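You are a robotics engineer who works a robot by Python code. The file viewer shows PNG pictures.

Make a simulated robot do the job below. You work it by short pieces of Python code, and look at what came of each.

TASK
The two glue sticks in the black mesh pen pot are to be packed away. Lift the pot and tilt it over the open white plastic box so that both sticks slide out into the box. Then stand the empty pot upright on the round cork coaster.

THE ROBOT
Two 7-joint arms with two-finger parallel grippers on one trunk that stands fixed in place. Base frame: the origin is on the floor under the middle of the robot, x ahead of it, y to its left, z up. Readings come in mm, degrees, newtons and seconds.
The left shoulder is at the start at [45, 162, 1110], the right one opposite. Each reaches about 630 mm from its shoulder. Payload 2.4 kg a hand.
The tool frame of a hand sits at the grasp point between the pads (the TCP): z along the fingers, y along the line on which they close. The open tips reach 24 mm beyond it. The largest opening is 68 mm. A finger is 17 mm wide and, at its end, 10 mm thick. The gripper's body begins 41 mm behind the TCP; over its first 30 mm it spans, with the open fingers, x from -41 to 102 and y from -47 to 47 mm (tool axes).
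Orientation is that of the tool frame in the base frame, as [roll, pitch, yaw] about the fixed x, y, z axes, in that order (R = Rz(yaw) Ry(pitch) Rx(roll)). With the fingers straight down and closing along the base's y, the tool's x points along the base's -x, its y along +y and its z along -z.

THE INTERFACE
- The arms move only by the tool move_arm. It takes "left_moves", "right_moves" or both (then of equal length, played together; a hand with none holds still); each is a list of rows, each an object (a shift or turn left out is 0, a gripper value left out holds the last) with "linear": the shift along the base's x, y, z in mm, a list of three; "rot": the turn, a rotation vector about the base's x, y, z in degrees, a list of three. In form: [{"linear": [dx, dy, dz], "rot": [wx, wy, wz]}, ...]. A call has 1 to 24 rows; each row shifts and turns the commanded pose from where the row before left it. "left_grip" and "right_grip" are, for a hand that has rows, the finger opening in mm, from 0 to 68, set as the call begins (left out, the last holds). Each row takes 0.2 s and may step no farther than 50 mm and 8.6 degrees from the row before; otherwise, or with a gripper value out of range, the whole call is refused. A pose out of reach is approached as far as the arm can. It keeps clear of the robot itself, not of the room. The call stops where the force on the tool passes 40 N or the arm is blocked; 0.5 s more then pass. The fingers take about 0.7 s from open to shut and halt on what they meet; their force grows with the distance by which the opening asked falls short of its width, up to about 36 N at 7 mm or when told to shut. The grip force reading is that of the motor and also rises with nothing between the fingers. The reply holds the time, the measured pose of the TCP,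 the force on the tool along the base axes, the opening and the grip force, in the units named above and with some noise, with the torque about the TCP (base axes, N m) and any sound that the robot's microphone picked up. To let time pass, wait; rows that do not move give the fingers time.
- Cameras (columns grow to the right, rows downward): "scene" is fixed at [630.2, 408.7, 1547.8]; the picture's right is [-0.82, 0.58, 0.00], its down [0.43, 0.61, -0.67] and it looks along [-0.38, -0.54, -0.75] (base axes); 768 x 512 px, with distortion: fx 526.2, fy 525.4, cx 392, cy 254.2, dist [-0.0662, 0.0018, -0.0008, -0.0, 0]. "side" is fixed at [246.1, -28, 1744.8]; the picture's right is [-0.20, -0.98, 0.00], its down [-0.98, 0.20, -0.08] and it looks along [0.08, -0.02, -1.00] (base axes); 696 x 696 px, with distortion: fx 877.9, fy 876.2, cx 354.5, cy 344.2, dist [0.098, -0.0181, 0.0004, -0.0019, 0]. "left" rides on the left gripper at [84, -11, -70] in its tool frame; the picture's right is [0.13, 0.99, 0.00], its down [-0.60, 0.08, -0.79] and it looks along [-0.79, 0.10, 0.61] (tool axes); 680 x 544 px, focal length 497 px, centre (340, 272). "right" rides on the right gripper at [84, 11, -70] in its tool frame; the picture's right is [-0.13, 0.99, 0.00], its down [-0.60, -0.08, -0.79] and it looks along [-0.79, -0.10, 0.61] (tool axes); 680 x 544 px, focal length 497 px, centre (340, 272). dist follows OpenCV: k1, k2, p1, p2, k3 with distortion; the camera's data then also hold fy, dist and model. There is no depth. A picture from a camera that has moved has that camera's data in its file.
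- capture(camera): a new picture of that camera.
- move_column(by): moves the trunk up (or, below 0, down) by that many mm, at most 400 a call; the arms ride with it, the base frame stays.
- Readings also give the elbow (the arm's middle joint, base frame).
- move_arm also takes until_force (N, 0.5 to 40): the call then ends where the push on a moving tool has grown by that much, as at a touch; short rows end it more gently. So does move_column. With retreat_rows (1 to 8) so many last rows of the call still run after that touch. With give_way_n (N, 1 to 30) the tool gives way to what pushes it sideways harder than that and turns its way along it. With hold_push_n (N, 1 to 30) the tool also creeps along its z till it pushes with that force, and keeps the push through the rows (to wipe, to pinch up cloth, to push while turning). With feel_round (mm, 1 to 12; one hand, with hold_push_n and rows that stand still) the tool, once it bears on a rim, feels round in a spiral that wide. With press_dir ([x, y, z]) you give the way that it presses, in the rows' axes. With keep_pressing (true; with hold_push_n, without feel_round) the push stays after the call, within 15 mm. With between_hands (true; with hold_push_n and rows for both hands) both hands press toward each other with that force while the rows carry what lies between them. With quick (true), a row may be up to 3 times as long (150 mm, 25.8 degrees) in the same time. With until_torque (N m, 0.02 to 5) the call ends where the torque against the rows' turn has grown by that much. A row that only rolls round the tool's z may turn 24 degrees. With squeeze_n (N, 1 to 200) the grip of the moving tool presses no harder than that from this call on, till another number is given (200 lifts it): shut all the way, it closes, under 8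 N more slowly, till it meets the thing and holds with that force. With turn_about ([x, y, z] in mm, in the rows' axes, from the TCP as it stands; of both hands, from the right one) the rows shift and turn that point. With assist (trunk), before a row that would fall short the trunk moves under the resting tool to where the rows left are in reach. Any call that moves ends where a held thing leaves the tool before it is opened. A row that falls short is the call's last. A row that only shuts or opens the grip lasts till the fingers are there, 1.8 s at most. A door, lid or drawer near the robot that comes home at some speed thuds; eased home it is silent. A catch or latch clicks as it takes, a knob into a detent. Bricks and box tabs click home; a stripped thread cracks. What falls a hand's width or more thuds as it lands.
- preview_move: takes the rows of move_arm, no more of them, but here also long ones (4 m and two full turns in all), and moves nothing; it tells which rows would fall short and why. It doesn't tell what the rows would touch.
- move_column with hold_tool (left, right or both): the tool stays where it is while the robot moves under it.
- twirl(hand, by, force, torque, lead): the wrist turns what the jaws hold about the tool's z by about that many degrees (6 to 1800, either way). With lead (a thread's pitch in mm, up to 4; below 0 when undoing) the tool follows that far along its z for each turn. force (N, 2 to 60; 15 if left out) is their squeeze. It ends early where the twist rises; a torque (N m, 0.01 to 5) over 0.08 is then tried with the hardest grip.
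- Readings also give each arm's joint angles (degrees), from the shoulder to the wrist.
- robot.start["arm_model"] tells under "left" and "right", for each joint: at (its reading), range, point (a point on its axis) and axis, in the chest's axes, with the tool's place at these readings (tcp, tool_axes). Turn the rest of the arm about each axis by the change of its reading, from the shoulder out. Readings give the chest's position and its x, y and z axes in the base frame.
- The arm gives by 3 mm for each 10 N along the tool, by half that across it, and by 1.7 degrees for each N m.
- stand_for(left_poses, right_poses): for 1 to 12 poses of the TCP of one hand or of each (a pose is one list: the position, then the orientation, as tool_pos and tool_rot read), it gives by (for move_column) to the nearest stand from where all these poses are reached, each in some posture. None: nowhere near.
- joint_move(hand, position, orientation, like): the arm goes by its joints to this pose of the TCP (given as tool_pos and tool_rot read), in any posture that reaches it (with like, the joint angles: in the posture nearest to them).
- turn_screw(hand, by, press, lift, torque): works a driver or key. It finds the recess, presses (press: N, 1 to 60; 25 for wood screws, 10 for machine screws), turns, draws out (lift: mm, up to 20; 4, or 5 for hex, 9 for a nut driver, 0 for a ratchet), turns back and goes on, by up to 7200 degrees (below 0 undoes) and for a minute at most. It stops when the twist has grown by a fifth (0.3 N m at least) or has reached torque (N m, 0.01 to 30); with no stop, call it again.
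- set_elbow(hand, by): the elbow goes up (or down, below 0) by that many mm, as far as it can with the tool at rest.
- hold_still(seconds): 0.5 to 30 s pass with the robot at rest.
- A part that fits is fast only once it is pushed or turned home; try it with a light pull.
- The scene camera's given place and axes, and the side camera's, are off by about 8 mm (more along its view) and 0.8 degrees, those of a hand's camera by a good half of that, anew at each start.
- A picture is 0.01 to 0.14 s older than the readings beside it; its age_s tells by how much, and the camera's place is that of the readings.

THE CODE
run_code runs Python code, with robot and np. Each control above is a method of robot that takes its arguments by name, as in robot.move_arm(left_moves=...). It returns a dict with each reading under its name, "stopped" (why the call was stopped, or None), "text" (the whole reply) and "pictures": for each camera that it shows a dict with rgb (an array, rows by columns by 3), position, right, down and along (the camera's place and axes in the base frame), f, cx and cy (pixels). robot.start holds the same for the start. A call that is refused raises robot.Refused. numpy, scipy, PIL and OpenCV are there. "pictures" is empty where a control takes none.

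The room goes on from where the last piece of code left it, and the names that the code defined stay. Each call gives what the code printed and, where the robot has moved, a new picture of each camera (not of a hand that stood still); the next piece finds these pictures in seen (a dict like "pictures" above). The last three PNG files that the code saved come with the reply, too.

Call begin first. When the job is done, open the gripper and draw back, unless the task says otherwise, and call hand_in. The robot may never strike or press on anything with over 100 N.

Request:
begin()

```text
The code runs in /workdir/runs/start0.
time: 0.0
left_tool_pos: [381.6, 140.3, 1215.5]
left_tool_rot: [-180.0, -0.1, 180.0]
left_contact_force: [-0.3, -0.1, 0.5]
left_wrist_torque: [-0.01, -0.02, -0.01]
left_grip_width: 68.1
left_grip_force: 0.2
left_joint angles: [143.4, 23.6, -107.8, 57.7, -54.1, 115.1, -144.7]
left_elbow: [205.1, 235.2, 1275.7]
right_tool_pos: [392.2, -198.0, 1212.4]
right_tool_rot: [-179.9, -0.1, 179.9]
right_contact_force: [0.1, -0.7, 0.4]
right_wrist_torque: [0.0, -0.01, 0.0]
right_grip_width: 68.0
right_grip_force: 0.2
right_joint angles: [145.6, 27.2, -117.4, 52.1, -54.4, 115.1, -157.8]
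right_elbow: [200.3, -249.2, 1275.2]
trunk travel left (down, up): [-325.0, 524.0]
chest position: [30.0, -1.2, 1111.6]
chest axes: [[0.9945, -0.0002, -0.1048], [0.0002, 1.0, 0.0003], [0.1048, -0.0003, 0.9945]]
at 0 s; pictures: scene, right, left, side
```

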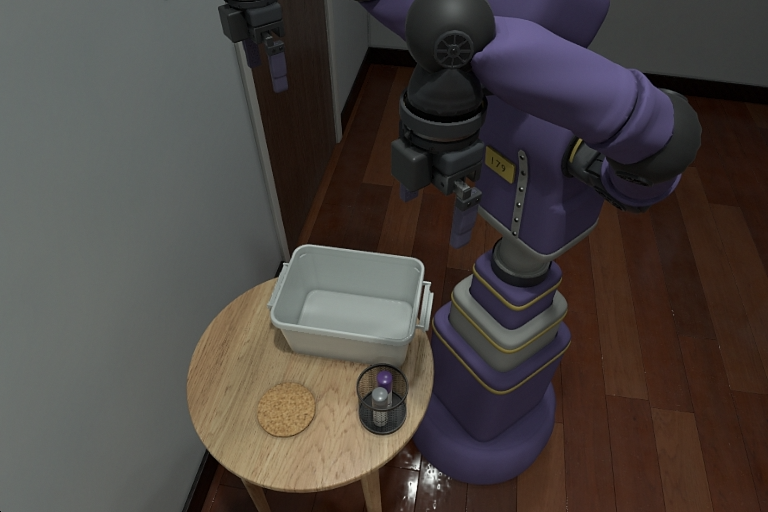

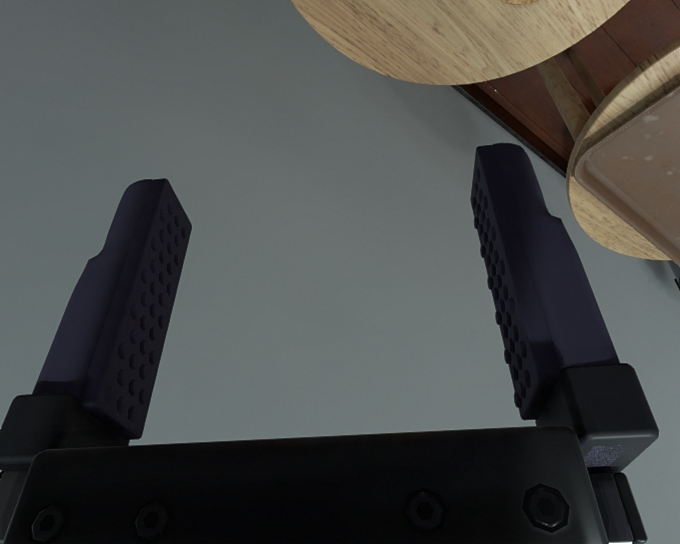

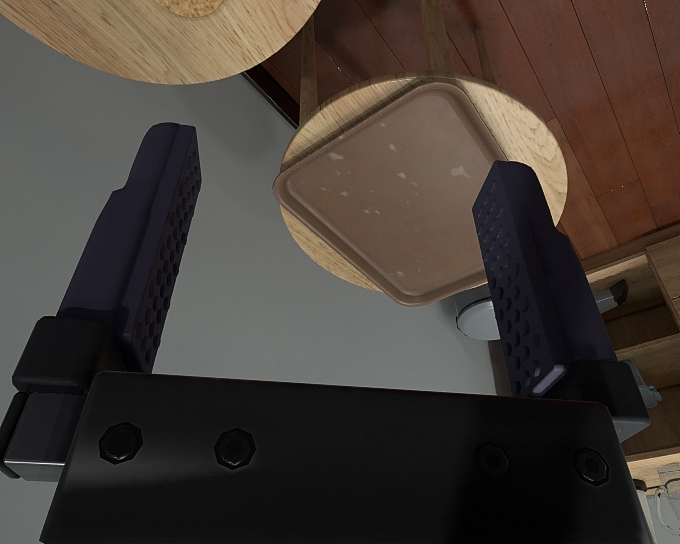

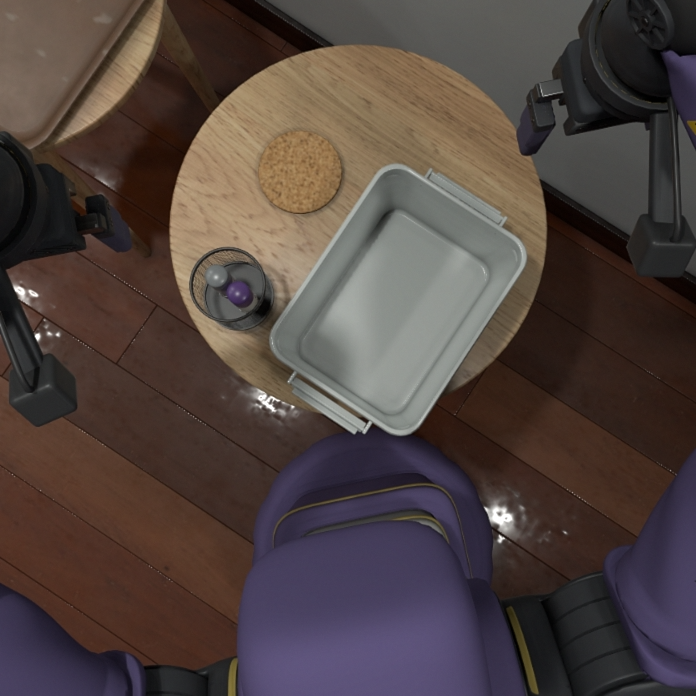

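```python
import cv2, json
from PIL import Image
print(robot.start.keys())
for k,v in robot.start['pictures'].items():
    print(k,{a:(b if a!='rgb' else b.shape) for a,b in v.items()})
print(robot.start['arm_model'])
P0=robot.start['pictures']
def crop(p,box,s,name):
    im=Image.fromarray(p['rgb']).crop(box)
    im=im.resize((im.width*s,im.height*s),Image.BICUBIC); im.save(name)
crop(P0['scene'],(240,220,460,460),4,'a.png')
crop(P0['side'],(170,110,370,360),4,'b.png')
crop(P0['side'],(250,140,550,450),3,'c.png')
```

```text
dict_keys(['stopped', 'text', 'time', 'left_tool_pos', 'left_tool_rot', 'left_contact_force', 'left_wrist_torque', 'left_grip_width', 'left_grip_force', 'left_joint angles', 'left_elbow', 'right_tool_pos', 'right_tool_rot', 'right_contact_force', 'right_wrist_torque', 'right_grip_width', 'right_grip_force', 'right_joint angles', 'right_elbow', 'trunk travel left (down, up)', 'chest position', 'chest axes', 'pictures', 'arm_model'])
scene {'position': array([ 630.2,  408.7, 1547.8]), 'right': array([-0.8167,  0.577 ,  0.    ]), 'down': array([ 0.4306,  0.6095, -0.6656]), 'along': array([-0.3841, -0.5436, -0.7463]), 'f': 526.2, 'cx': 392.0, 'cy': 254.2, 'fy': 525.4, 'dist': array([-0.0662,  0.0018, -0.0008, -0.    ,  0.    ]), 'model': 'radial', 'age_s': 0.094, 'rgb': (512, 768, 3)}
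right {'position': array([ 308.7, -188.3, 1281.8]), 'right': array([ 0.1301,  0.9915, -0.0024]), 'down': array([ 0.605 , -0.0774,  0.7924]), 'along': array([ 0.7855, -0.1046, -0.61  ]), 'f': 496.9, 'cx': 340.0, 'cy': 272.0, 'age_s': 0.12, 'rgb': (544, 680, 3)}
left {'position': array([ 297.6,  128. , 1284.9]), 'right': array([-0.1298,  0.9916,  0.    ]), 'down': array([0.6033, 0.079 , 0.7936]), 'along': array([ 0.7869,  0.103 , -0.6084]), 'f': 496.9, 'cx': 340.0, 'cy': 272.0, 'age_s': 0.093, 'rgb': (544, 680, 3)}
side {'position': array([ 246.1,  -28. , 1744.8]), 'right': array([-0.2026, -0.9793,  0.    ]), 'down': array([-0.976 ,  0.2019, -0.081 ]), 'along': array([ 0.0793, -0.0164, -0.9967]), 'f': 877.9, 'cx': 354.5, 'cy': 344.2, 'fy': 876.2, 'dist': array([ 0.098 , -0.0181,  0.0004, -0.0019,  0.    ]), 'model': 'radial', 'age_s': 0.098, 'rgb': (696, 696, 3)}
{'left': {'at': [143.45, 23.65, -107.82, 57.68, -54.14, 115.1, -144.74], 'range': [[-66.0, 170.0], [-23.0, 147.0], [-147.0, 147.0], [2.0, 144.0], [-164.0, 164.0], [-115.0, 115.0], [-172.0, 172.0]], 'point': [[14.2, 101.4, -0.1], [14.2, 162.5, -0.1], [53.1, 191.3, 52.9], [156.2, 235.7, 179.9], [210.3, 219.9, 229.9], [313.7, 141.4, 305.4], [319.7, 141.4, 250.7]], 'axis': [[0.0, -1.0, 0.0003], [-0.8064, 0.0002, 0.5914], [-0.5418, -0.4013, -0.7386], [0.6951, 0.2801, -0.6621], [-0.689, 0.5224, -0.5024], [0.5734, 0.8168, 0.0629], [-0.109, 0.0001, 0.994]], 'slides': [False, False, False, False, False, False, False], 'tcp': [331.8, 141.4, 140.3], 'tool_axes': [[-0.994, -0.0005, -0.109], [-0.0005, 1.0, -0.0001], [0.109, -0.0001, -0.994]]}, 'right': {'at': [145.55, 27.24, -117.43, 52.11, -54.36, 115.11, -157.79], 'range': [[-66.0, 170.0], [-23.0, 147.0], [-147.0, 147.0], [2.0, 144.0], [-164.0, 164.0], [-115.0, 115.0], [-172.0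, 172.0]], 'point': [[14.2, -100.8, -0.1], [14.2, -161.9, 0.0], [50.0, -194.8, 52.8], [149.6, -250.7, 178.0], [205.7, -248.7, 228.2], [323.9, -197.4, 305.3], [329.9, -197.4, 250.6]], 'axis': [[0.0, -1.0, 0.0003], [0.8276, -0.0002, -0.5613], [0.4991, -0.4576, 0.7359], [-0.6162, 0.4097, 0.6726], [0.7874, 0.3417, 0.5131], [-0.375, 0.9261, -0.0414], [0.109, -0.0004, -0.994]], 'slides': [False, False, False, False, False, False, False], 'tcp': [342.0, -197.5, 140.3], 'tool_axes': [[-0.994, 0.0009, -0.109], [0.0009, 1.0, -0.0003], [0.109, -0.0004, -0.994]]}}
at 0 s; pictures: a.png, b.png, c.png
```

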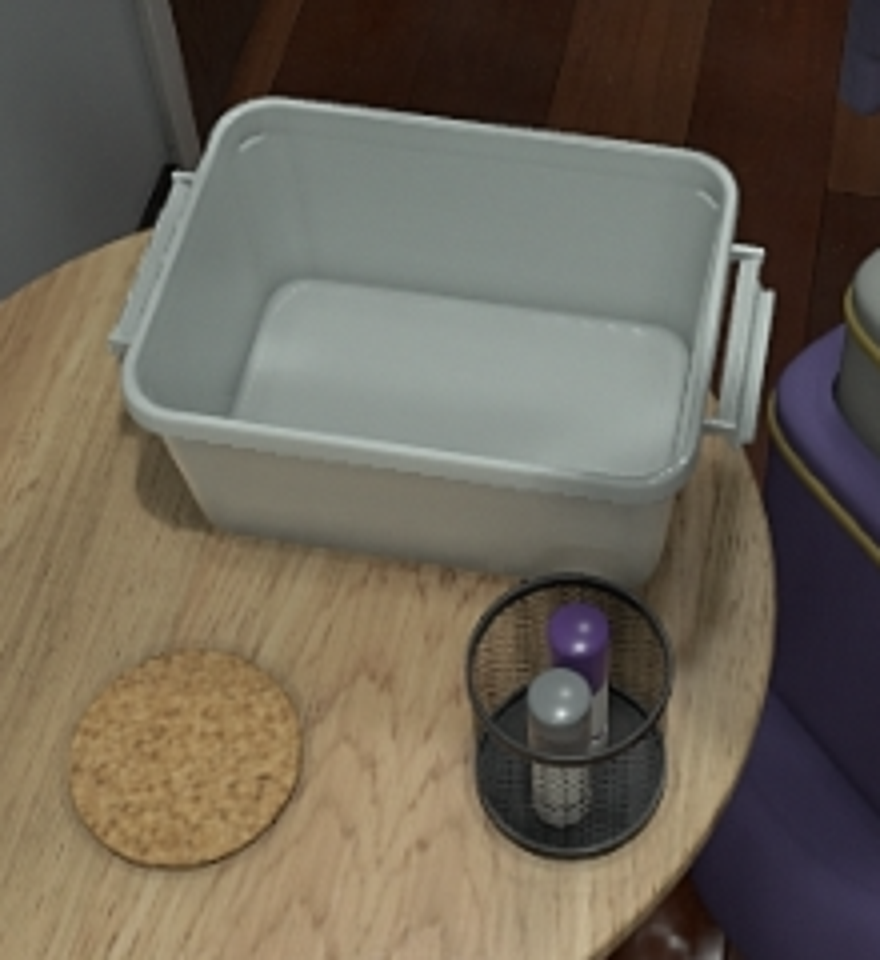

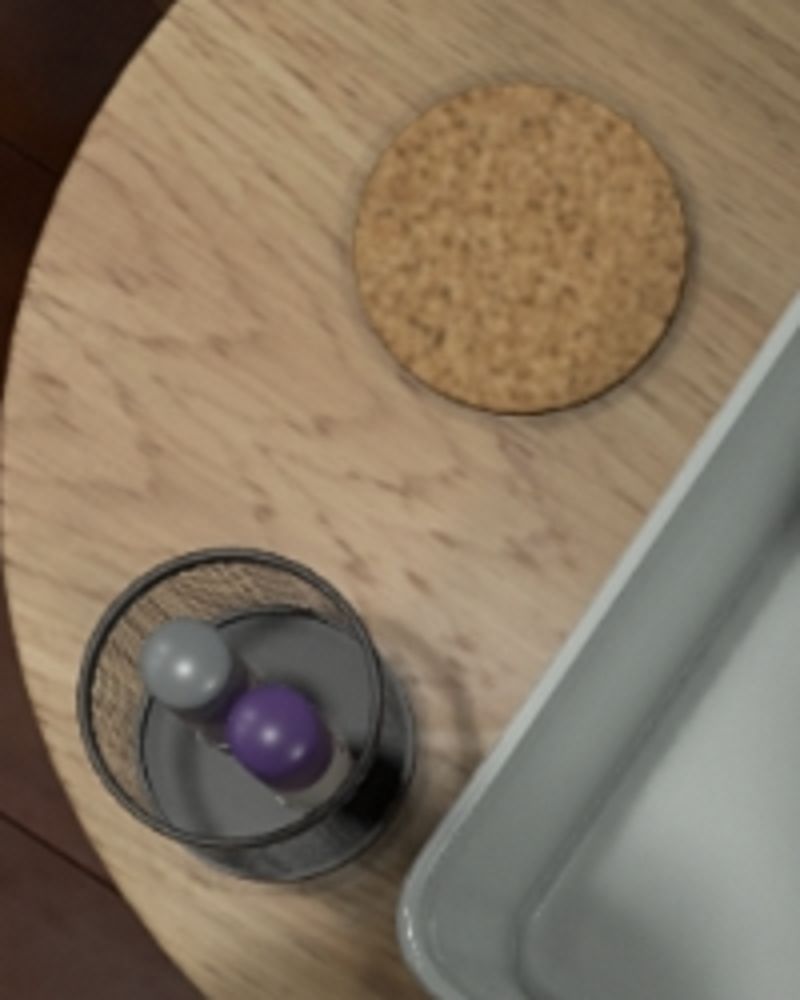

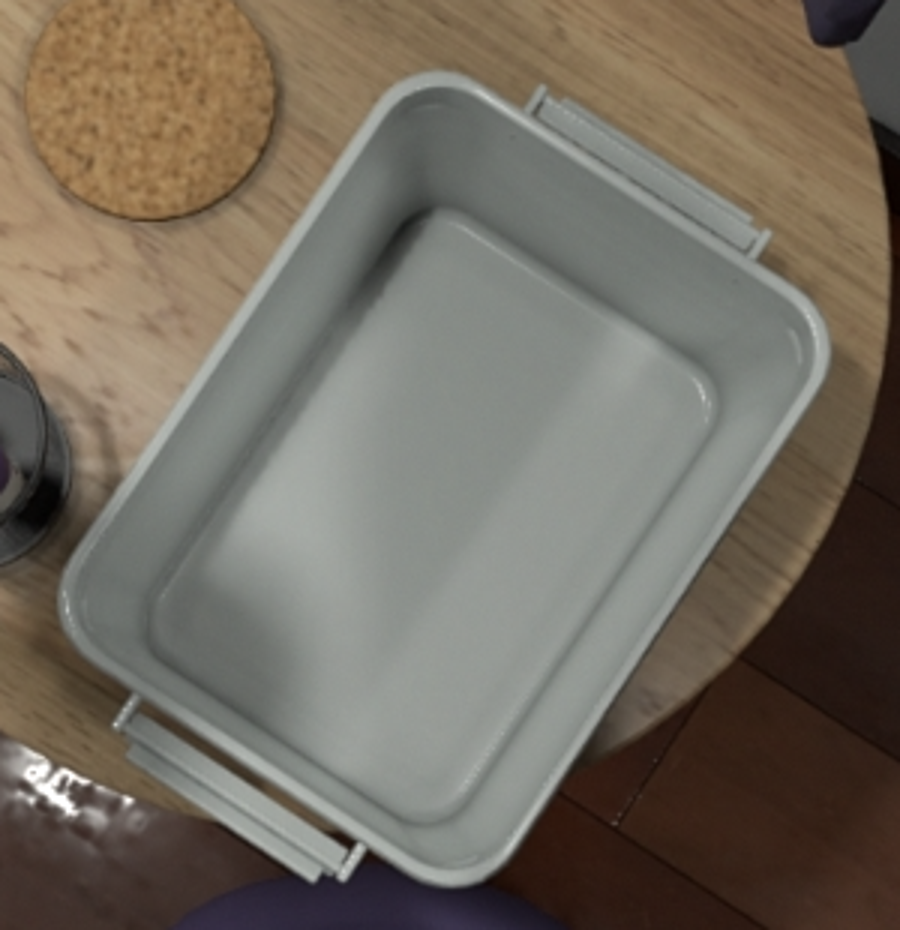

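```python
from scipy.spatial.transform import Rotation as Rot
from scipy.optimize import least_squares
np.set_printoptions(precision=1,suppress=True,linewidth=150)
def KD(p):
    K=np.array([[p['f'],0,p['cx']],[0,p.get('fy',p['f']),p['cy']],[0,0,1.]])
    return K,np.array(p.get('dist',np.zeros(5)),float)
def ray(p,uv):
    K,D=KD(p)
    n=cv2.undistortPoints(np.array([[uv]],float),K,D)[0,0]
    d=n[0]*np.array(p['right'])+n[1]*np.array(p['down'])+np.array(p['along'])
    return np.array(p['position'],float),d/np.linalg.norm(d)
def proj(p,X):
    K,D=KD(p); X=np.atleast_2d(X)-np.array(p['position'])
    c=np.stack([X@p['right'],X@p['down'],X@p['along']],1)
    return cv2.projectPoints(c,np.zeros(3),np.zeros(3),K,D)[0][:,0]
def tri(*obs):
    A=np.zeros((3,3));b=np.zeros(3);rs=[]
    for p,uv in obs:
        o,d=ray(p,uv);M=np.eye(3)-np.outer(d,d);A+=M;b+=M@o;rs.append((o,M))
    X=np.linalg.solve(A,b)
    return X,[round(float(np.linalg.norm(M@(X-o))),1) for o,M in rs]
def onz(p,uv,z):
    o,d=ray(p,uv);return o+d*(z-o[2])/d[2]
S,T=P0['scene'],P0['side']
sa=lambda u,v:(240+u/4-.375,220+v/4-.375)
tb=lambda u,v:(170+u/4-.375,110+v/4-.375)
tc=lambda u,v:(250+u/3-.33,140+v/3-.33)
for n,a,b in [('rim',sa(570,667),tb(231,696)),('base',sa(571,765),tb(276,745)),('coaster',sa(186,757),tb(521,248)),
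 ('grey',sa(560,697),tb(187,665)),('purple',sa(578,630),tb(277,735)),
 ('h1',sa(117,345),tc(541,90)),('h2',sa(178,177),tc(767,234)),('h3',sa(748,433),tc(118,727)),('h4',sa(760,253),tc(343,878))]:
    print(n,*tri((S,a),(T,b)))
```

```text
rim [415.3  78.4 792.7] [0.4, 0.4]
base [414.9  77.7 702.1] [1.3, 1.3]
coaster [548.7 -23.2 697.5] [0.2, 0.2]
grey [426.1  87.9 794.6] [0.9, 0.9]
purple [402.9  67.6 793.1] [1.3, 1.3]
h1 [ 492.4 -163.3  797.9] [0.5, 0.5]
h2 [ 424.3 -233.   799.3] [0.7, 0.7]
h3 [294.9  34.3 800.1] [0.9, 0.9]
h4 [228.7 -36.3 802.1] [3.0, 3.0]
at 0 s; pictures: none, as the robot has not moved
```

```python
for n,uv in [('w1',(232,0)),('w2',(696,282)),('w3',(545,225))]: print(n,onz(T,uv,0),onz(T,uv,90))
print('scene wall',onz(S,(205,452),90),onz(S,(183,511),90),onz(S,(225,455),0))
# box rim outer edges
for n,uv in [('L1',(68,570)),('L2',(380,100)),('F1',(480,85)),('F2',(805,290)),('R1',(822,385)),('R2',(510,858)),('N1',(410,877)),('N2',(80,650))]:
    print(n,onz(T,tc(*uv),808))
for n,uv in [('f1',(150,610)),('f2',(430,208)),('f3',(718,400)),('f4',(440,825))]: print(n,onz(T,tc(*uv),697))
for n,uv in [('sL1',(160,422)),('sL2',(630,487)),('sR1',(280,98)),('sR2',(690,150))]:
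    print(n,[onz(S,sa(*uv),z) for z in (800,810)])
print('rim d',np.linalg.norm(onz(T,tb(78,696),793)-onz(T,tb(384,696),793)),np.linalg.norm(onz(S,sa(466,667),793)-onz(S,sa(674,667),793)))
print('base d',np.linalg.norm(onz(T,tb(138,745),699)-onz(T,tb(414,745),699)),np.linalg.norm(onz(S,sa(476,765),699)-onz(S,sa(666,765),699)))
print('coaster d',np.linalg.norm(onz(T,tb(354,248),698)-onz(T,tb(688,248),698)))
print('stick d',np.linalg.norm(onz(T,tb(141,665),790)-onz(T,tb(234,665),790)),np.linalg.norm(onz(T,tb(226,735),790)-onz(T,tb(328,735),790)))
print('table',[onz(T,uv,693) for uv in [(170,225),(360,44),(547,225),(300,400)]])
print('other table',tri((T,(163,10)),(P0['left'],(283,160))), [onz(T,uv,700) for uv in [(163,10),(120,95),(40,148)]])
```

```text
w1 [1121.6   43.8    0. ] [1076.5   40.1   90. ]
w2 [ 369.2 -744.4    0. ] [ 362.8 -707.4   90. ]
w3 [ 542.8 -479.7    0. ] [ 527.5 -456.4   90. ]
scene wall [ 742.3 -345.9   90. ] [ 854.6 -228.5   90. ] [ 703. -350.    0.]
L1 [353.8  39.6 808. ]
L2 [ 498.5 -104.5  808. ]
F1 [ 496.5 -141.   808. ]
F2 [ 399.3 -239.6  808. ]
R1 [ 364.4 -238.2  808. ]
R2 [221.5 -93.6 808. ]
N1 [222.1 -57.5 808. ]
N2 [324.8  41.  808. ]
f1 [344.2  18.7 697. ]
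f2 [ 481.1 -124.2  697. ]
f3 [ 381.  -221.2  697. ]
f4 [236.9 -76.9 697. ]
sL1 [array([ 495.7, -113.9,  800. ]), array([ 497.5, -107. ,  810. ])]
sL2 [array([350.6,  27.7, 800. ]), array([354.3,  32.8, 810. ])]
sR1 [array([ 360.8, -249.6,  800. ]), array([ 364.4, -240.8,  810. ])]
sR2 [array([ 218.5, -107.9,  800. ]), array([ 224., -101.,  810.])]
rim d 82.99605125593142 81.95112532278701
base d 82.2689891171454 81.51935257709641
coaster d 100.94934952740412
stick d 25.292495292555206 27.767834254419576
table [array([516.6, 143.4, 693. ]), array([ 689.8, -126.9,  693. ]), array([ 424.5, -302.7,  693. ]), array([277.4,  32. , 693. ])]
other table (array([763.7, 101.8, 728.3]), [7.0, 7.0]) [array([774.1,  99. , 700. ]), array([681.8, 169.9, 700. ]), array([636.1, 274.7, 700. ])]
at 0 s; pictures: none, as the robot has not moved
```

```python
Z=np.array([0,0,1.])
def dvec(phi): return np.array([np.cos(np.radians(phi)),np.sin(np.radians(phi)),0])
def Rof(phi,al):
    d=dvec(phi);a=np.radians(al)
    z=np.sin(a)*d-np.cos(a)*Z; x=-np.cos(a)*d-np.sin(a)*Z
    return np.stack([x,np.cross(z,x),z],1)
def rpy(R): return Rot.from_matrix(R).as_euler('xyz',degrees=True)
def Rm(r): return Rot.from_euler('xyz',r,degrees=True).as_matrix()
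def pose(p,R): return [float(v) for v in list(p)+list(rpy(R))]
AL=40
potc=np.array([415.3,78.2,792.7]); coast=np.array([548.7,-23.2,698.])
pick=(potc+40*dvec(221-90)-8*Z,Rof(221,AL))
def placep(phi): return (np.array([coast[0],coast[1],789])+40*dvec(phi-90),Rof(phi,AL))
boxc=np.array([358,-100,0.])
def pourp(phi,tilt,z=830,off=0): return (boxc+40*dvec(phi-90)+off*dvec(phi)+z*Z,Rof(phi,AL-tilt))
for nm,ps in [('pick',[pick]),('place280',[placep(280)]),('place295',[placep(295)]),('pour135',[pourp(135,t,900) for t in (0,45,90)]+[pourp(135,130)]),('pour180',[pourp(180,t,900) for t in (0,45,90)]+[pourp(180,130)]),('pour221',[pourp(221,t,900) for t in (0,45,90)]+[pourp(221,130)])]:
    print(nm,robot.stand_for(left_poses=[pose(*p) for p in ps])['text'])
```

```text
pick by: -300.0
place280 by: -300.0
place295 by: -300.0
code4:17: UserWarning: Gimbal lock detected. Setting third angle to zero since it is not possible to uniquely determine all angles.
  print(nm,robot.stand_for(left_poses=[pose(*p) for p in ps])['text'])
pour135 by: None
pour180 by: None
pour221 by: None
at 0 s; pictures: scene, side
```

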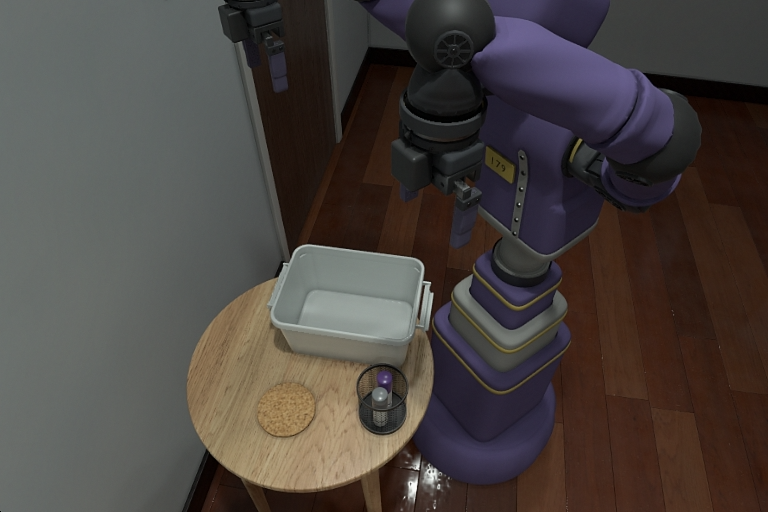

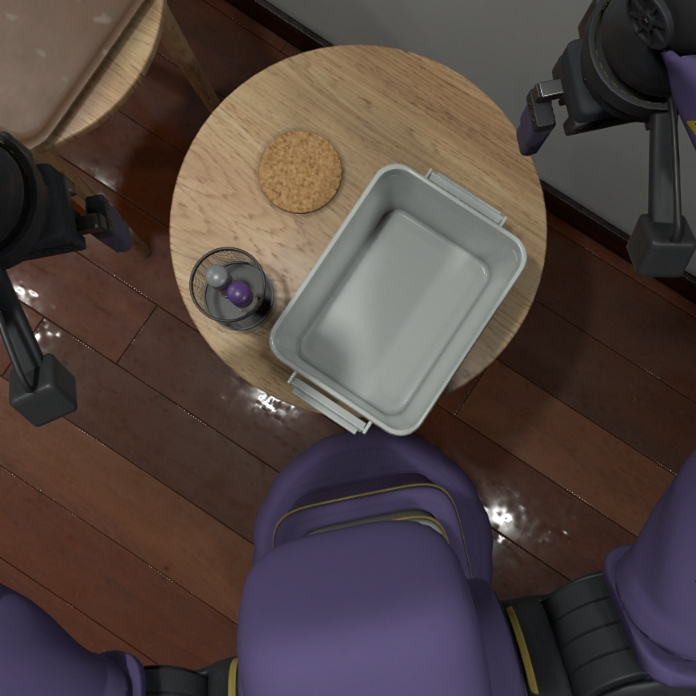

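```python
import warnings; warnings.filterwarnings('ignore')
for phi in (60,90,110,135,160,180,221):
    out=[]
    for t,z in ((0,930),(45,900),(90,860),(125,840)):
        out.append(robot.stand_for(left_poses=[pose(*pourp(phi,t,z))])['text'])
    print(phi,out)
```

```text
60 ['by: None', 'by: -100.0', 'by: -200.0', 'by: -300.0']
90 ['by: None', 'by: -100.0', 'by: -100.0', 'by: -200.0']
110 ['by: None', 'by: -100.0', 'by: 0.0', 'by: -100.0']
135 ['by: None', 'by: -100.0', 'by: 0.0', 'by: 0.0']
160 ['by: None', 'by: -100.0', 'by: 0.0', 'by: 0.0']
180 ['by: None', 'by: -100.0', 'by: 0.0', 'by: 0.0']
221 ['by: -100.0', 'by: 0.0', 'by: -100.0', 'by: None']
at 0 s; pictures: scene, side
```

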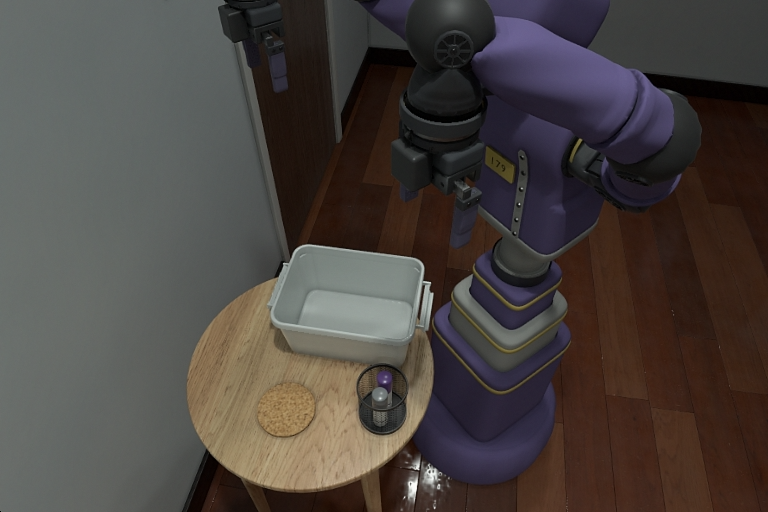

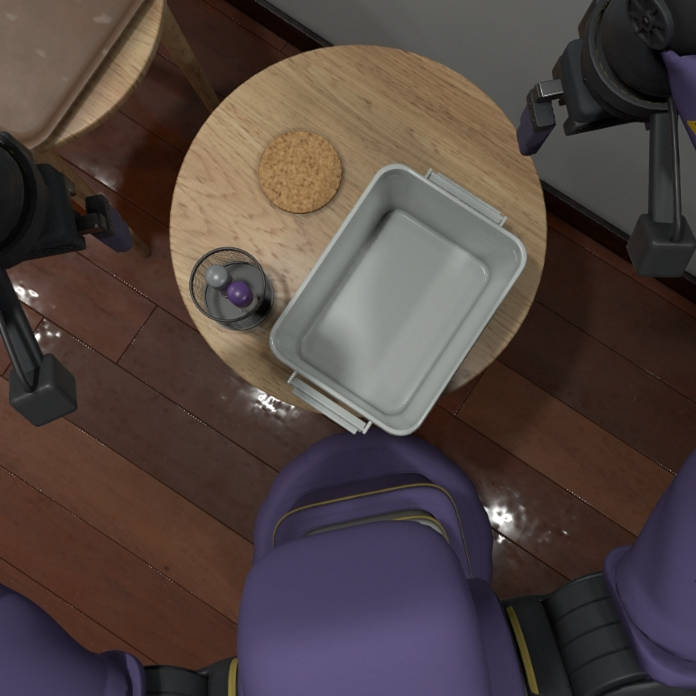

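```python
state={'r':robot.start}
def cur(h='left'):
    r=state['r']; return np.array(r[h+'_tool_pos'],float),Rm(r[h+'_tool_rot'])
def rows_between(p0,R0,p1,R1,step=25,astep=6):
    dp=np.array(p1)-p0; rv=Rot.from_matrix(R1@R0.T).as_rotvec(degrees=True)
    n=max(1,int(np.ceil(max(np.linalg.norm(dp)/step,np.linalg.norm(rv)/astep))))
    return [{'linear':[float(v) for v in dp/n],'rot':[float(v) for v in rv/n]} for _ in range(n)]
def rows_path(wps,h='left',step=25,astep=6,start=None):
    p,R=start or cur(h); rows=[]
    for q,Q in wps:
        rows+=rows_between(p,R,q,Q,step,astep); p,R=np.array(q,float),Q
    return rows
def show(r,h='left'):
    print('t',r['time'],'stop',r['stopped'],'pos',r[h+'_tool_pos'],'rot',r[h+'_tool_rot'],'F',r[h+'_contact_force'],'T',r[h+'_wrist_torque'],'w',r[h+'_grip_width'],r[h+'_grip_force'],'\n  q',r[h+'_joint angles'],'elbow',r[h+'_elbow'],'chest',r['chest position'],r['chest axes'][0])
    known=('time','left_','right_','trunk','chest')
    for l in r['text'].split('\n'):
        if l and not l.startswith(known): print('  >>',l)
def run(rows,h='left',**kw):
    for i in range(0,len(rows),24):
        r=robot.move_arm(**{h+'_moves':rows[i:i+24]},**kw); state['r']=r
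        if r['stopped']: break
    show(r,h); return r
pr,Rr=cur('right')
rows=rows_path([(np.array([270,-390,1190.]),Rr)],'right')
print(robot.preview_move(right_moves=rows)['text'])
```

```text
right hand would fall short: row 8, 9, 10 (row 8: joint 1, 6, 7 at its end (1 is at the shoulder); short by 22.0 mm and 0.0 degrees; another posture of the arm reaches the last pose; with assist the robot looks for a place from which the rows are in reach)
at 0 s; pictures: scene, side
```

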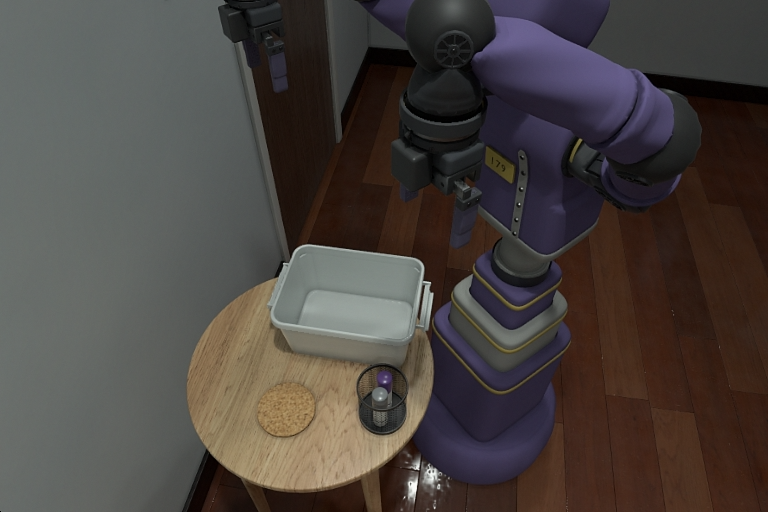

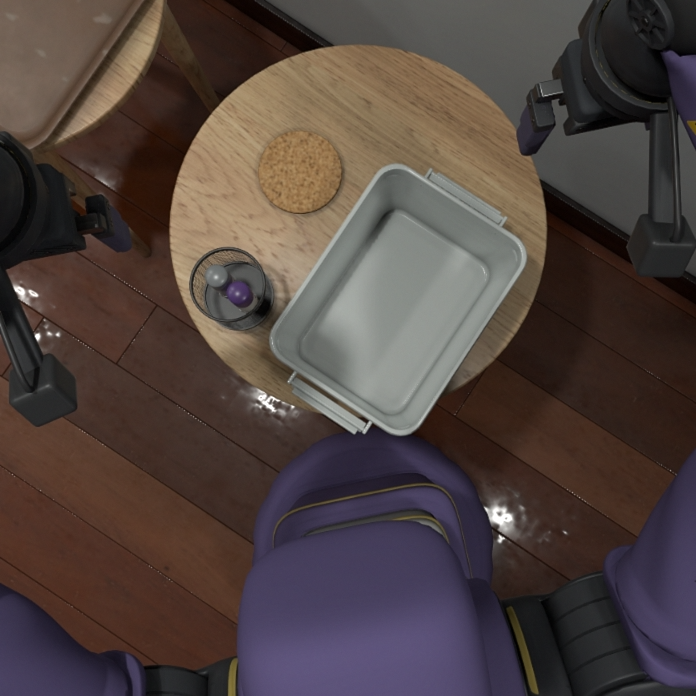

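```python
rows=rows_path([(np.array([270,-390,1120.]),Rof(-60,0))],'right')
t=robot.preview_move(right_moves=rows)['text'];print(t)
if 'short' not in t:
    run(rows,'right')
    r=robot.move_column(by=-100); state['r']=r; show(r); show(r,'right')
```

```text
right hand would fall short: row 9, 10 (row 9: joint 1, 6 at its end (1 is at the shoulder); short by 11.0 mm and 3.0 degrees; another posture of the arm reaches the last pose; with assist the robot looks for a place from which the rows are in reach)
at 0 s; pictures: scene, side
```

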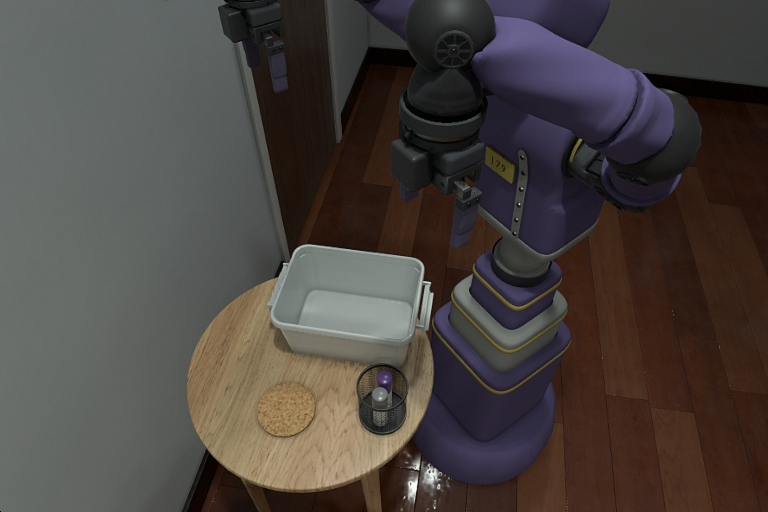

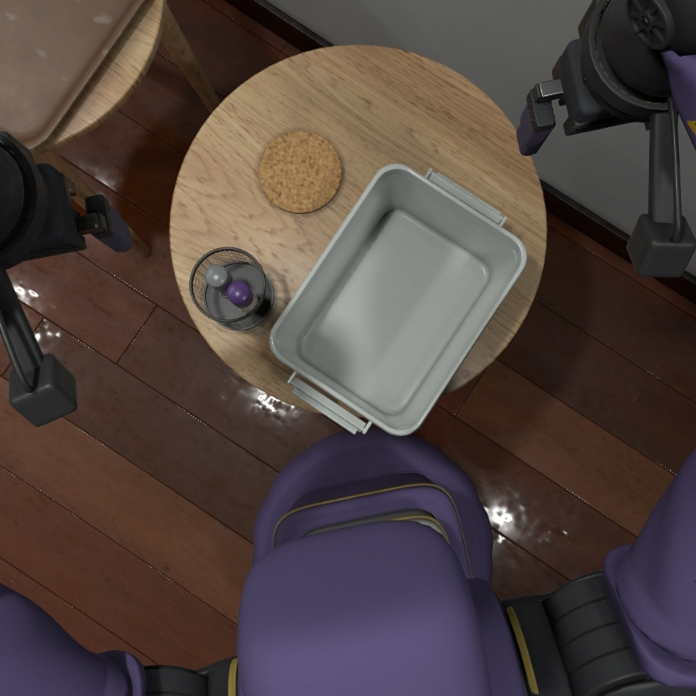

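```python
for p,R in [([300,-400,1120.],Rof(-45,25)),([290,-420,1100.],Rof(-50,30)),([300,-390,1080.],Rof(-45,20))]:
    rows=rows_path([(np.array(p),R)],'right')
    t=robot.preview_move(right_moves=rows)['text'];print(p,t)
    if 'short' not in t:
        run(rows,'right')
        r=robot.move_column(by=-100); state['r']=r; show(r); show(r,'right')
        break
```

```text
[300, -400, 1120.0] every row is in reach
t 3.1 stop None pos [297.2, -398.9, 1122.1] rot [179.8, 25.2, 135.0] F [-1.0, 0.0, 0.0] T [-0.02, -0.01, 0.0] w 68.0 0.0 
  q [156.6, 86.6, -112.4, 107.1, -99.4, 113.6, -122.9] elbow [73.5, -399.2, 1137.9] chest [29.1, -0.0, 1111.0] [0.9946, 0.0001, -0.1036]
  >> right joints allow a turn about the tool's z of: [270.0, -50.0]
t 4.8 stop None pos [380.3, 139.6, 1115.5] rot [179.9, 0.0, 180.0] F [-0.4, 0.3, -0.5] T [0.01, -0.02, 0.03] w 68.1 0.1 
  q [148.5, 27.0, -105.7, 64.4, -53.4, 115.2, -140.3] elbow [213.5, 247.2, 1178.1] chest [44.6, -1.9, 1012.2] [0.9855, 0.0002, -0.1694]
t 4.8 stop None pos [299.9, -400.1, 1017.5] rot [-179.6, 24.4, 135.3] F [-0.2, 0.4, 0.2] T [0.01, 0.0, 0.0] w 68.0 0.0 
  q [170.5, 88.6, -120.7, 109.0, -99.1, 116.2, -123.3] elbow [80.8, -400.2, 1029.8] chest [44.6, -1.9, 1012.2] [0.9855, 0.0002, -0.1694]
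at 5 s; pictures: scene, right, left, side
```

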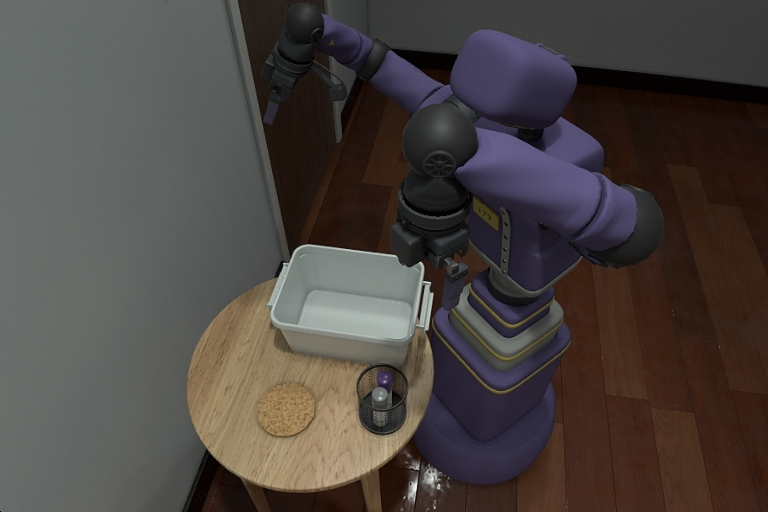

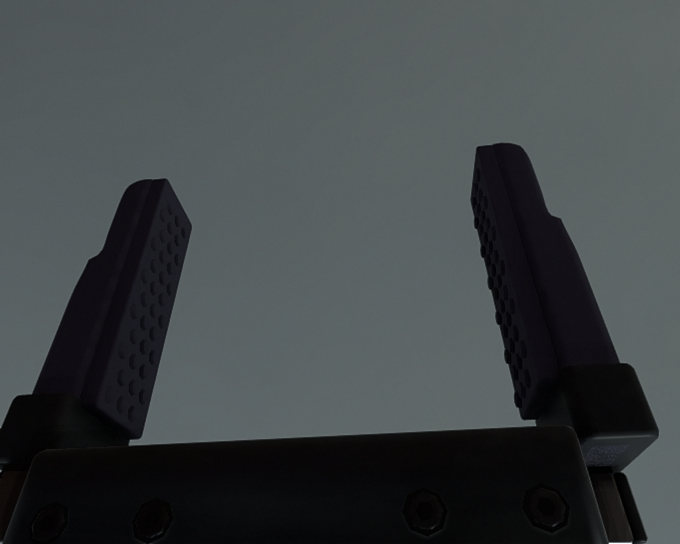

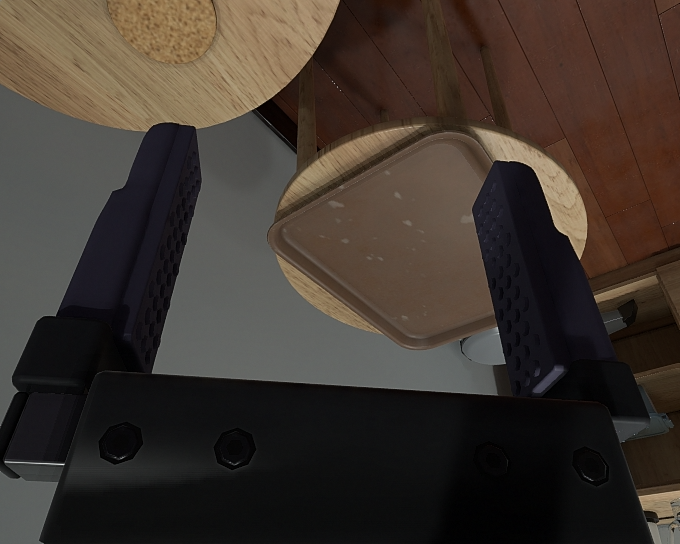

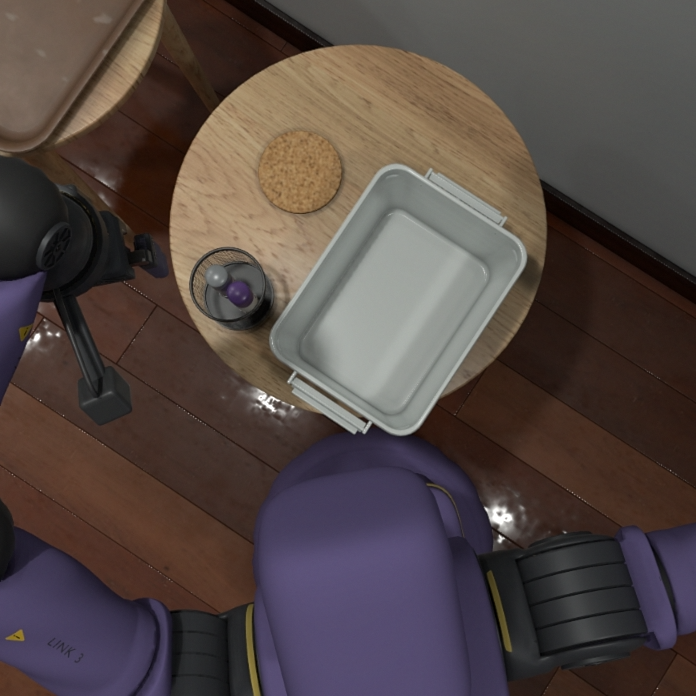

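```python
wps=[(np.array([385,135,1060.]),Rof(70,0)),(np.array([385,130,1020.]),Rof(150,0)),(np.array([380,125,1000.]),Rof(221,0))]
rows=rows_path(wps,astep=7)
def prev(wps,h='left',start=None):
    p,R=start or cur(h); rows=[]
    for q,Q in wps:
        rows+=rows_between(p,R,q,Q,1e4,1e4); p,R=np.array(q,float),Q
    return robot.preview_move(**{h+'_moves':rows})['text']
t=prev(wps);print(t,len(rows))
if 'short' not in t: run(rows)
```

```text
every row is in reach 34
t 13.0 stop None pos [378.0, 127.3, 1000.3] rot [180.0, -0.1, 41.2] F [0.0, -0.1, -0.2] T [0.03, -0.02, 0.03] w 68.1 0.0 
  q [148.5, 34.2, -122.3, 94.4, -51.7, 87.5, 88.9] elbow [207.4, 276.7, 1160.4] chest [44.6, -0.9, 1013.1] [0.9857, 0.0002, -0.1686]
  >> left joints allow a turn about the tool's z of: [270.0, -90.0]
at 13 s; pictures: scene, left, side
```

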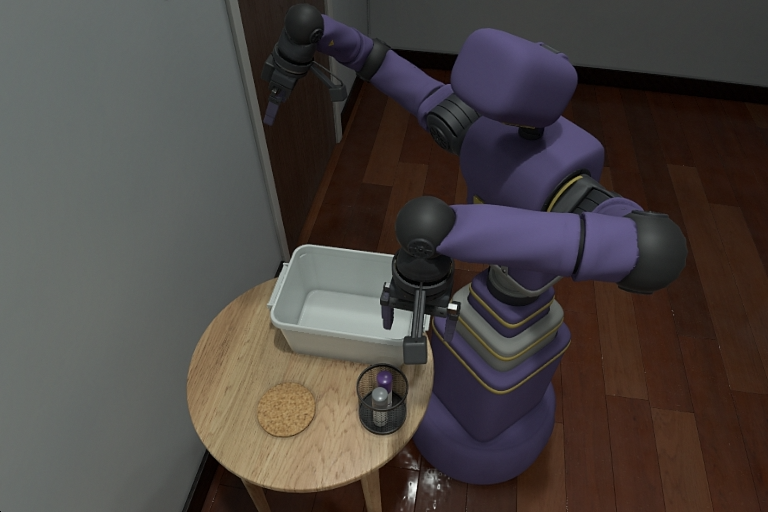

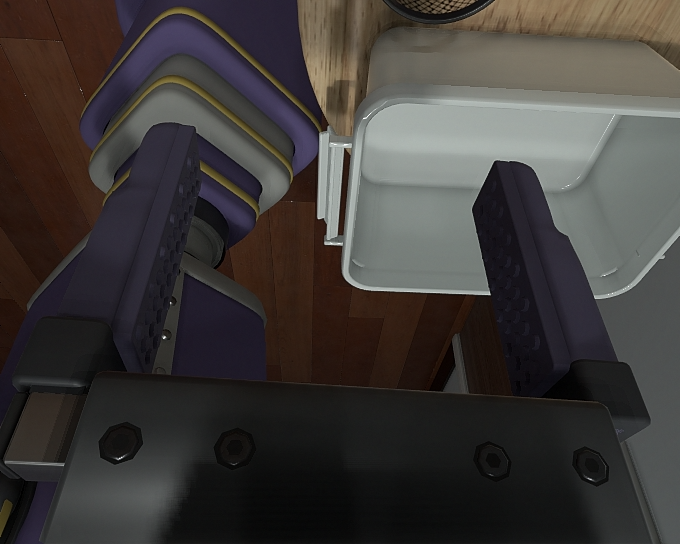

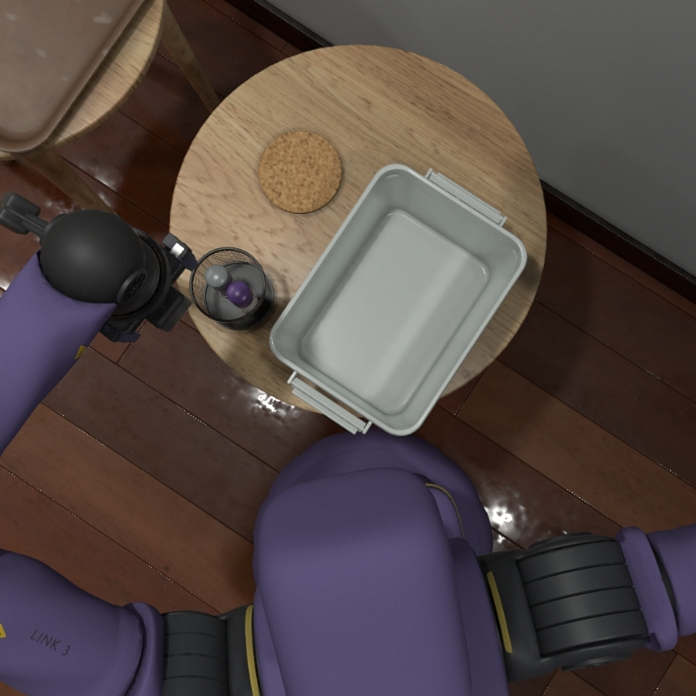

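```python
L1=seen['left']
r=robot.move_column(by=-100); state['r']=r; show(r); show(r,'right')
pp,Rp=pick
print('pick',prev([(pp+80*Z,Rp),(pp,Rp)]))
```

```text
t 14.7 stop None pos [377.1, 127.3, 899.2] rot [-180.0, 0.2, 41.1] F [0.8, 0.0, 0.1] T [-0.01, 0.0, -0.01] w 68.1 0.1 
  q [133.4, 42.1, -90.0, 100.7, -64.9, 104.3, 102.9] elbow [250.2, 302.6, 1003.1] chest [65.9, -1.4, 912.5] [0.967, 0.0003, -0.2548]
  >> the right hand was carried 20.0 mm aside
t 14.7 stop None pos [322.0, -399.3, 896.6] rot [-176.1, 21.3, 136.6] F [0.0, 0.3, -0.9] T [0.0, -0.01, 0.02] w 68.0 0.0 
  q [167.6, 88.9, -117.6, 109.4, -99.4, 116.0, -123.2] elbow [104.7, -401.1, 929.5] chest [65.9, -1.4, 912.5] [0.967, 0.0003, -0.2548]
  >> the right hand was carried 20.0 mm aside
pick every row is in reach
at 15 s; pictures: scene, right, left, side
```

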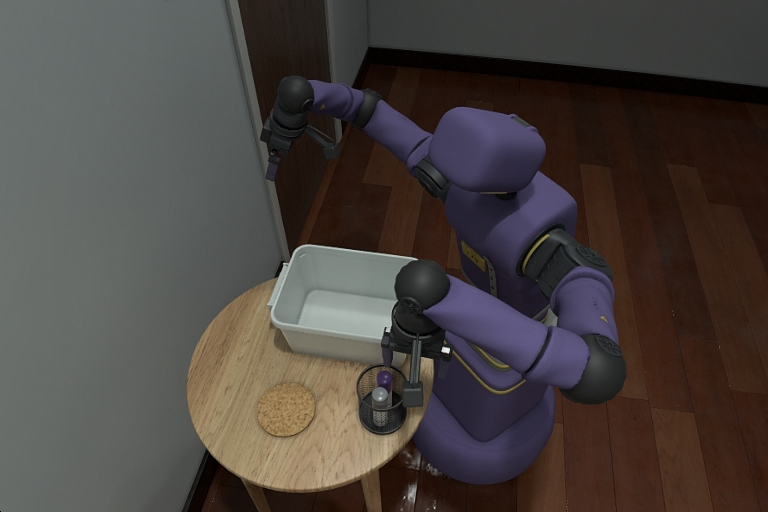

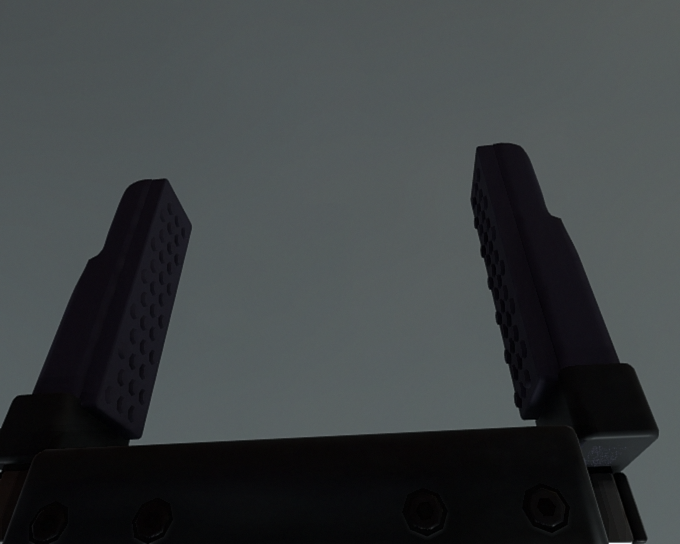

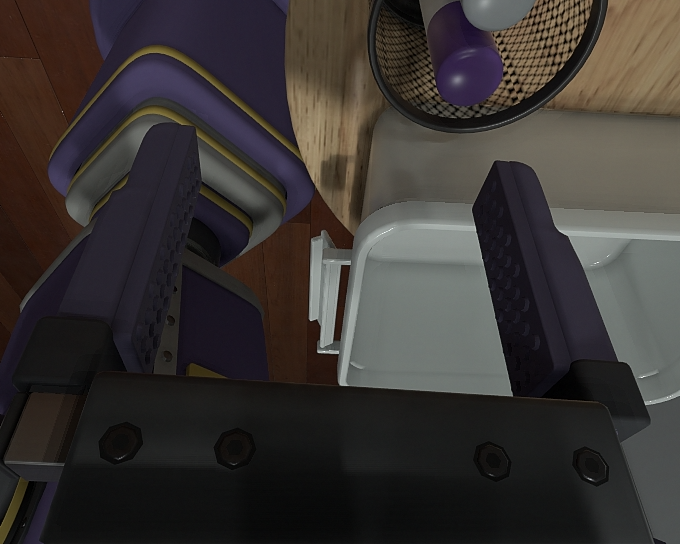

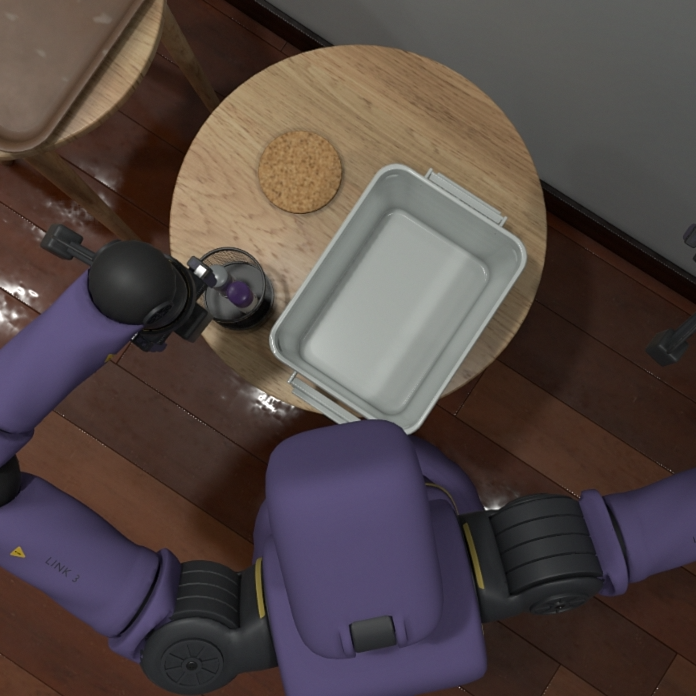

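```python
L2=seen['left']
DEP=8; RW=38
def tcp_for_lip(lip,phi,tilt):
    d=dvec(phi);t=np.radians(tilt)
    a=np.sin(t)*d+np.cos(t)*Z; f=np.cos(t)*d-np.sin(t)*Z
    R=Rof(phi,AL-tilt)
    return np.array(lip)-41*f-DEP*a-RW*R[:,1],R
for phi in (135,120,105):
    lipxy=boxc-25*dvec(135)
    chain=[(pp+80*Z,Rp),(pp,Rp),(pp+130*Z,Rp),(pp+150*Z,Rof(221,0)),(np.array([400,20,950.]),Rof(phi,0))]
    chain+=[tcp_for_lip(lipxy+z*Z,phi,t) for t,z in ((50,890),(70,860),(90,835),(110,820),(125,820),(140,840))]
    print(phi,prev(chain))
for phi in (270,285,300):
    q,Q=placep(phi)
    print('place',phi,prev([(np.array([430,30,950.]),Rof(phi,0)),(q+80*Z,Q),(q,Q)]))
pre=pp-80*Rp[:,2]
r=run(rows_path([(pre+25*Z,Rof(221,20)),(pre,Rp)],step=15,astep=5),left_grip=22)
```

```text
135 left hand would fall short: row 10, 11 (row 10: joint 5 at its end (1 is at the shoulder); short by 6.0 mm and 9.0 degrees; another posture of the arm reaches the last pose; with assist the robot looks for a place from which the rows are in reach)
120 every row is in reach
105 left hand would fall short: row 6 (row 6: the arm would meet the robot's body; short by 10.0 mm and 1.0 degrees; another posture of the arm reaches the last pose; with assist the robot looks for a place from which the rows are in reach)
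place 270 every row is in reach
place 285 every row is in reach
place 300 every row is in reach
t 17.1 stop None pos [428.3, 141.7, 847.9] rot [-179.9, 39.8, 40.9] F [0.2, 0.0, -0.2] T [0.01, -0.02, -0.03] w 22.4 0.1 
  q [113.4, 33.3, -89.1, 55.6, -48.6, 113.5, 74.6] elbow [294.7, 271.0, 942.3] chest [67.6, -0.4, 913.7] [0.9669, 0.0003, -0.2551]
  >> left joints allow a turn about the tool's z of: [240.0, -110.0]
at 17 s; pictures: scene, left, side
```

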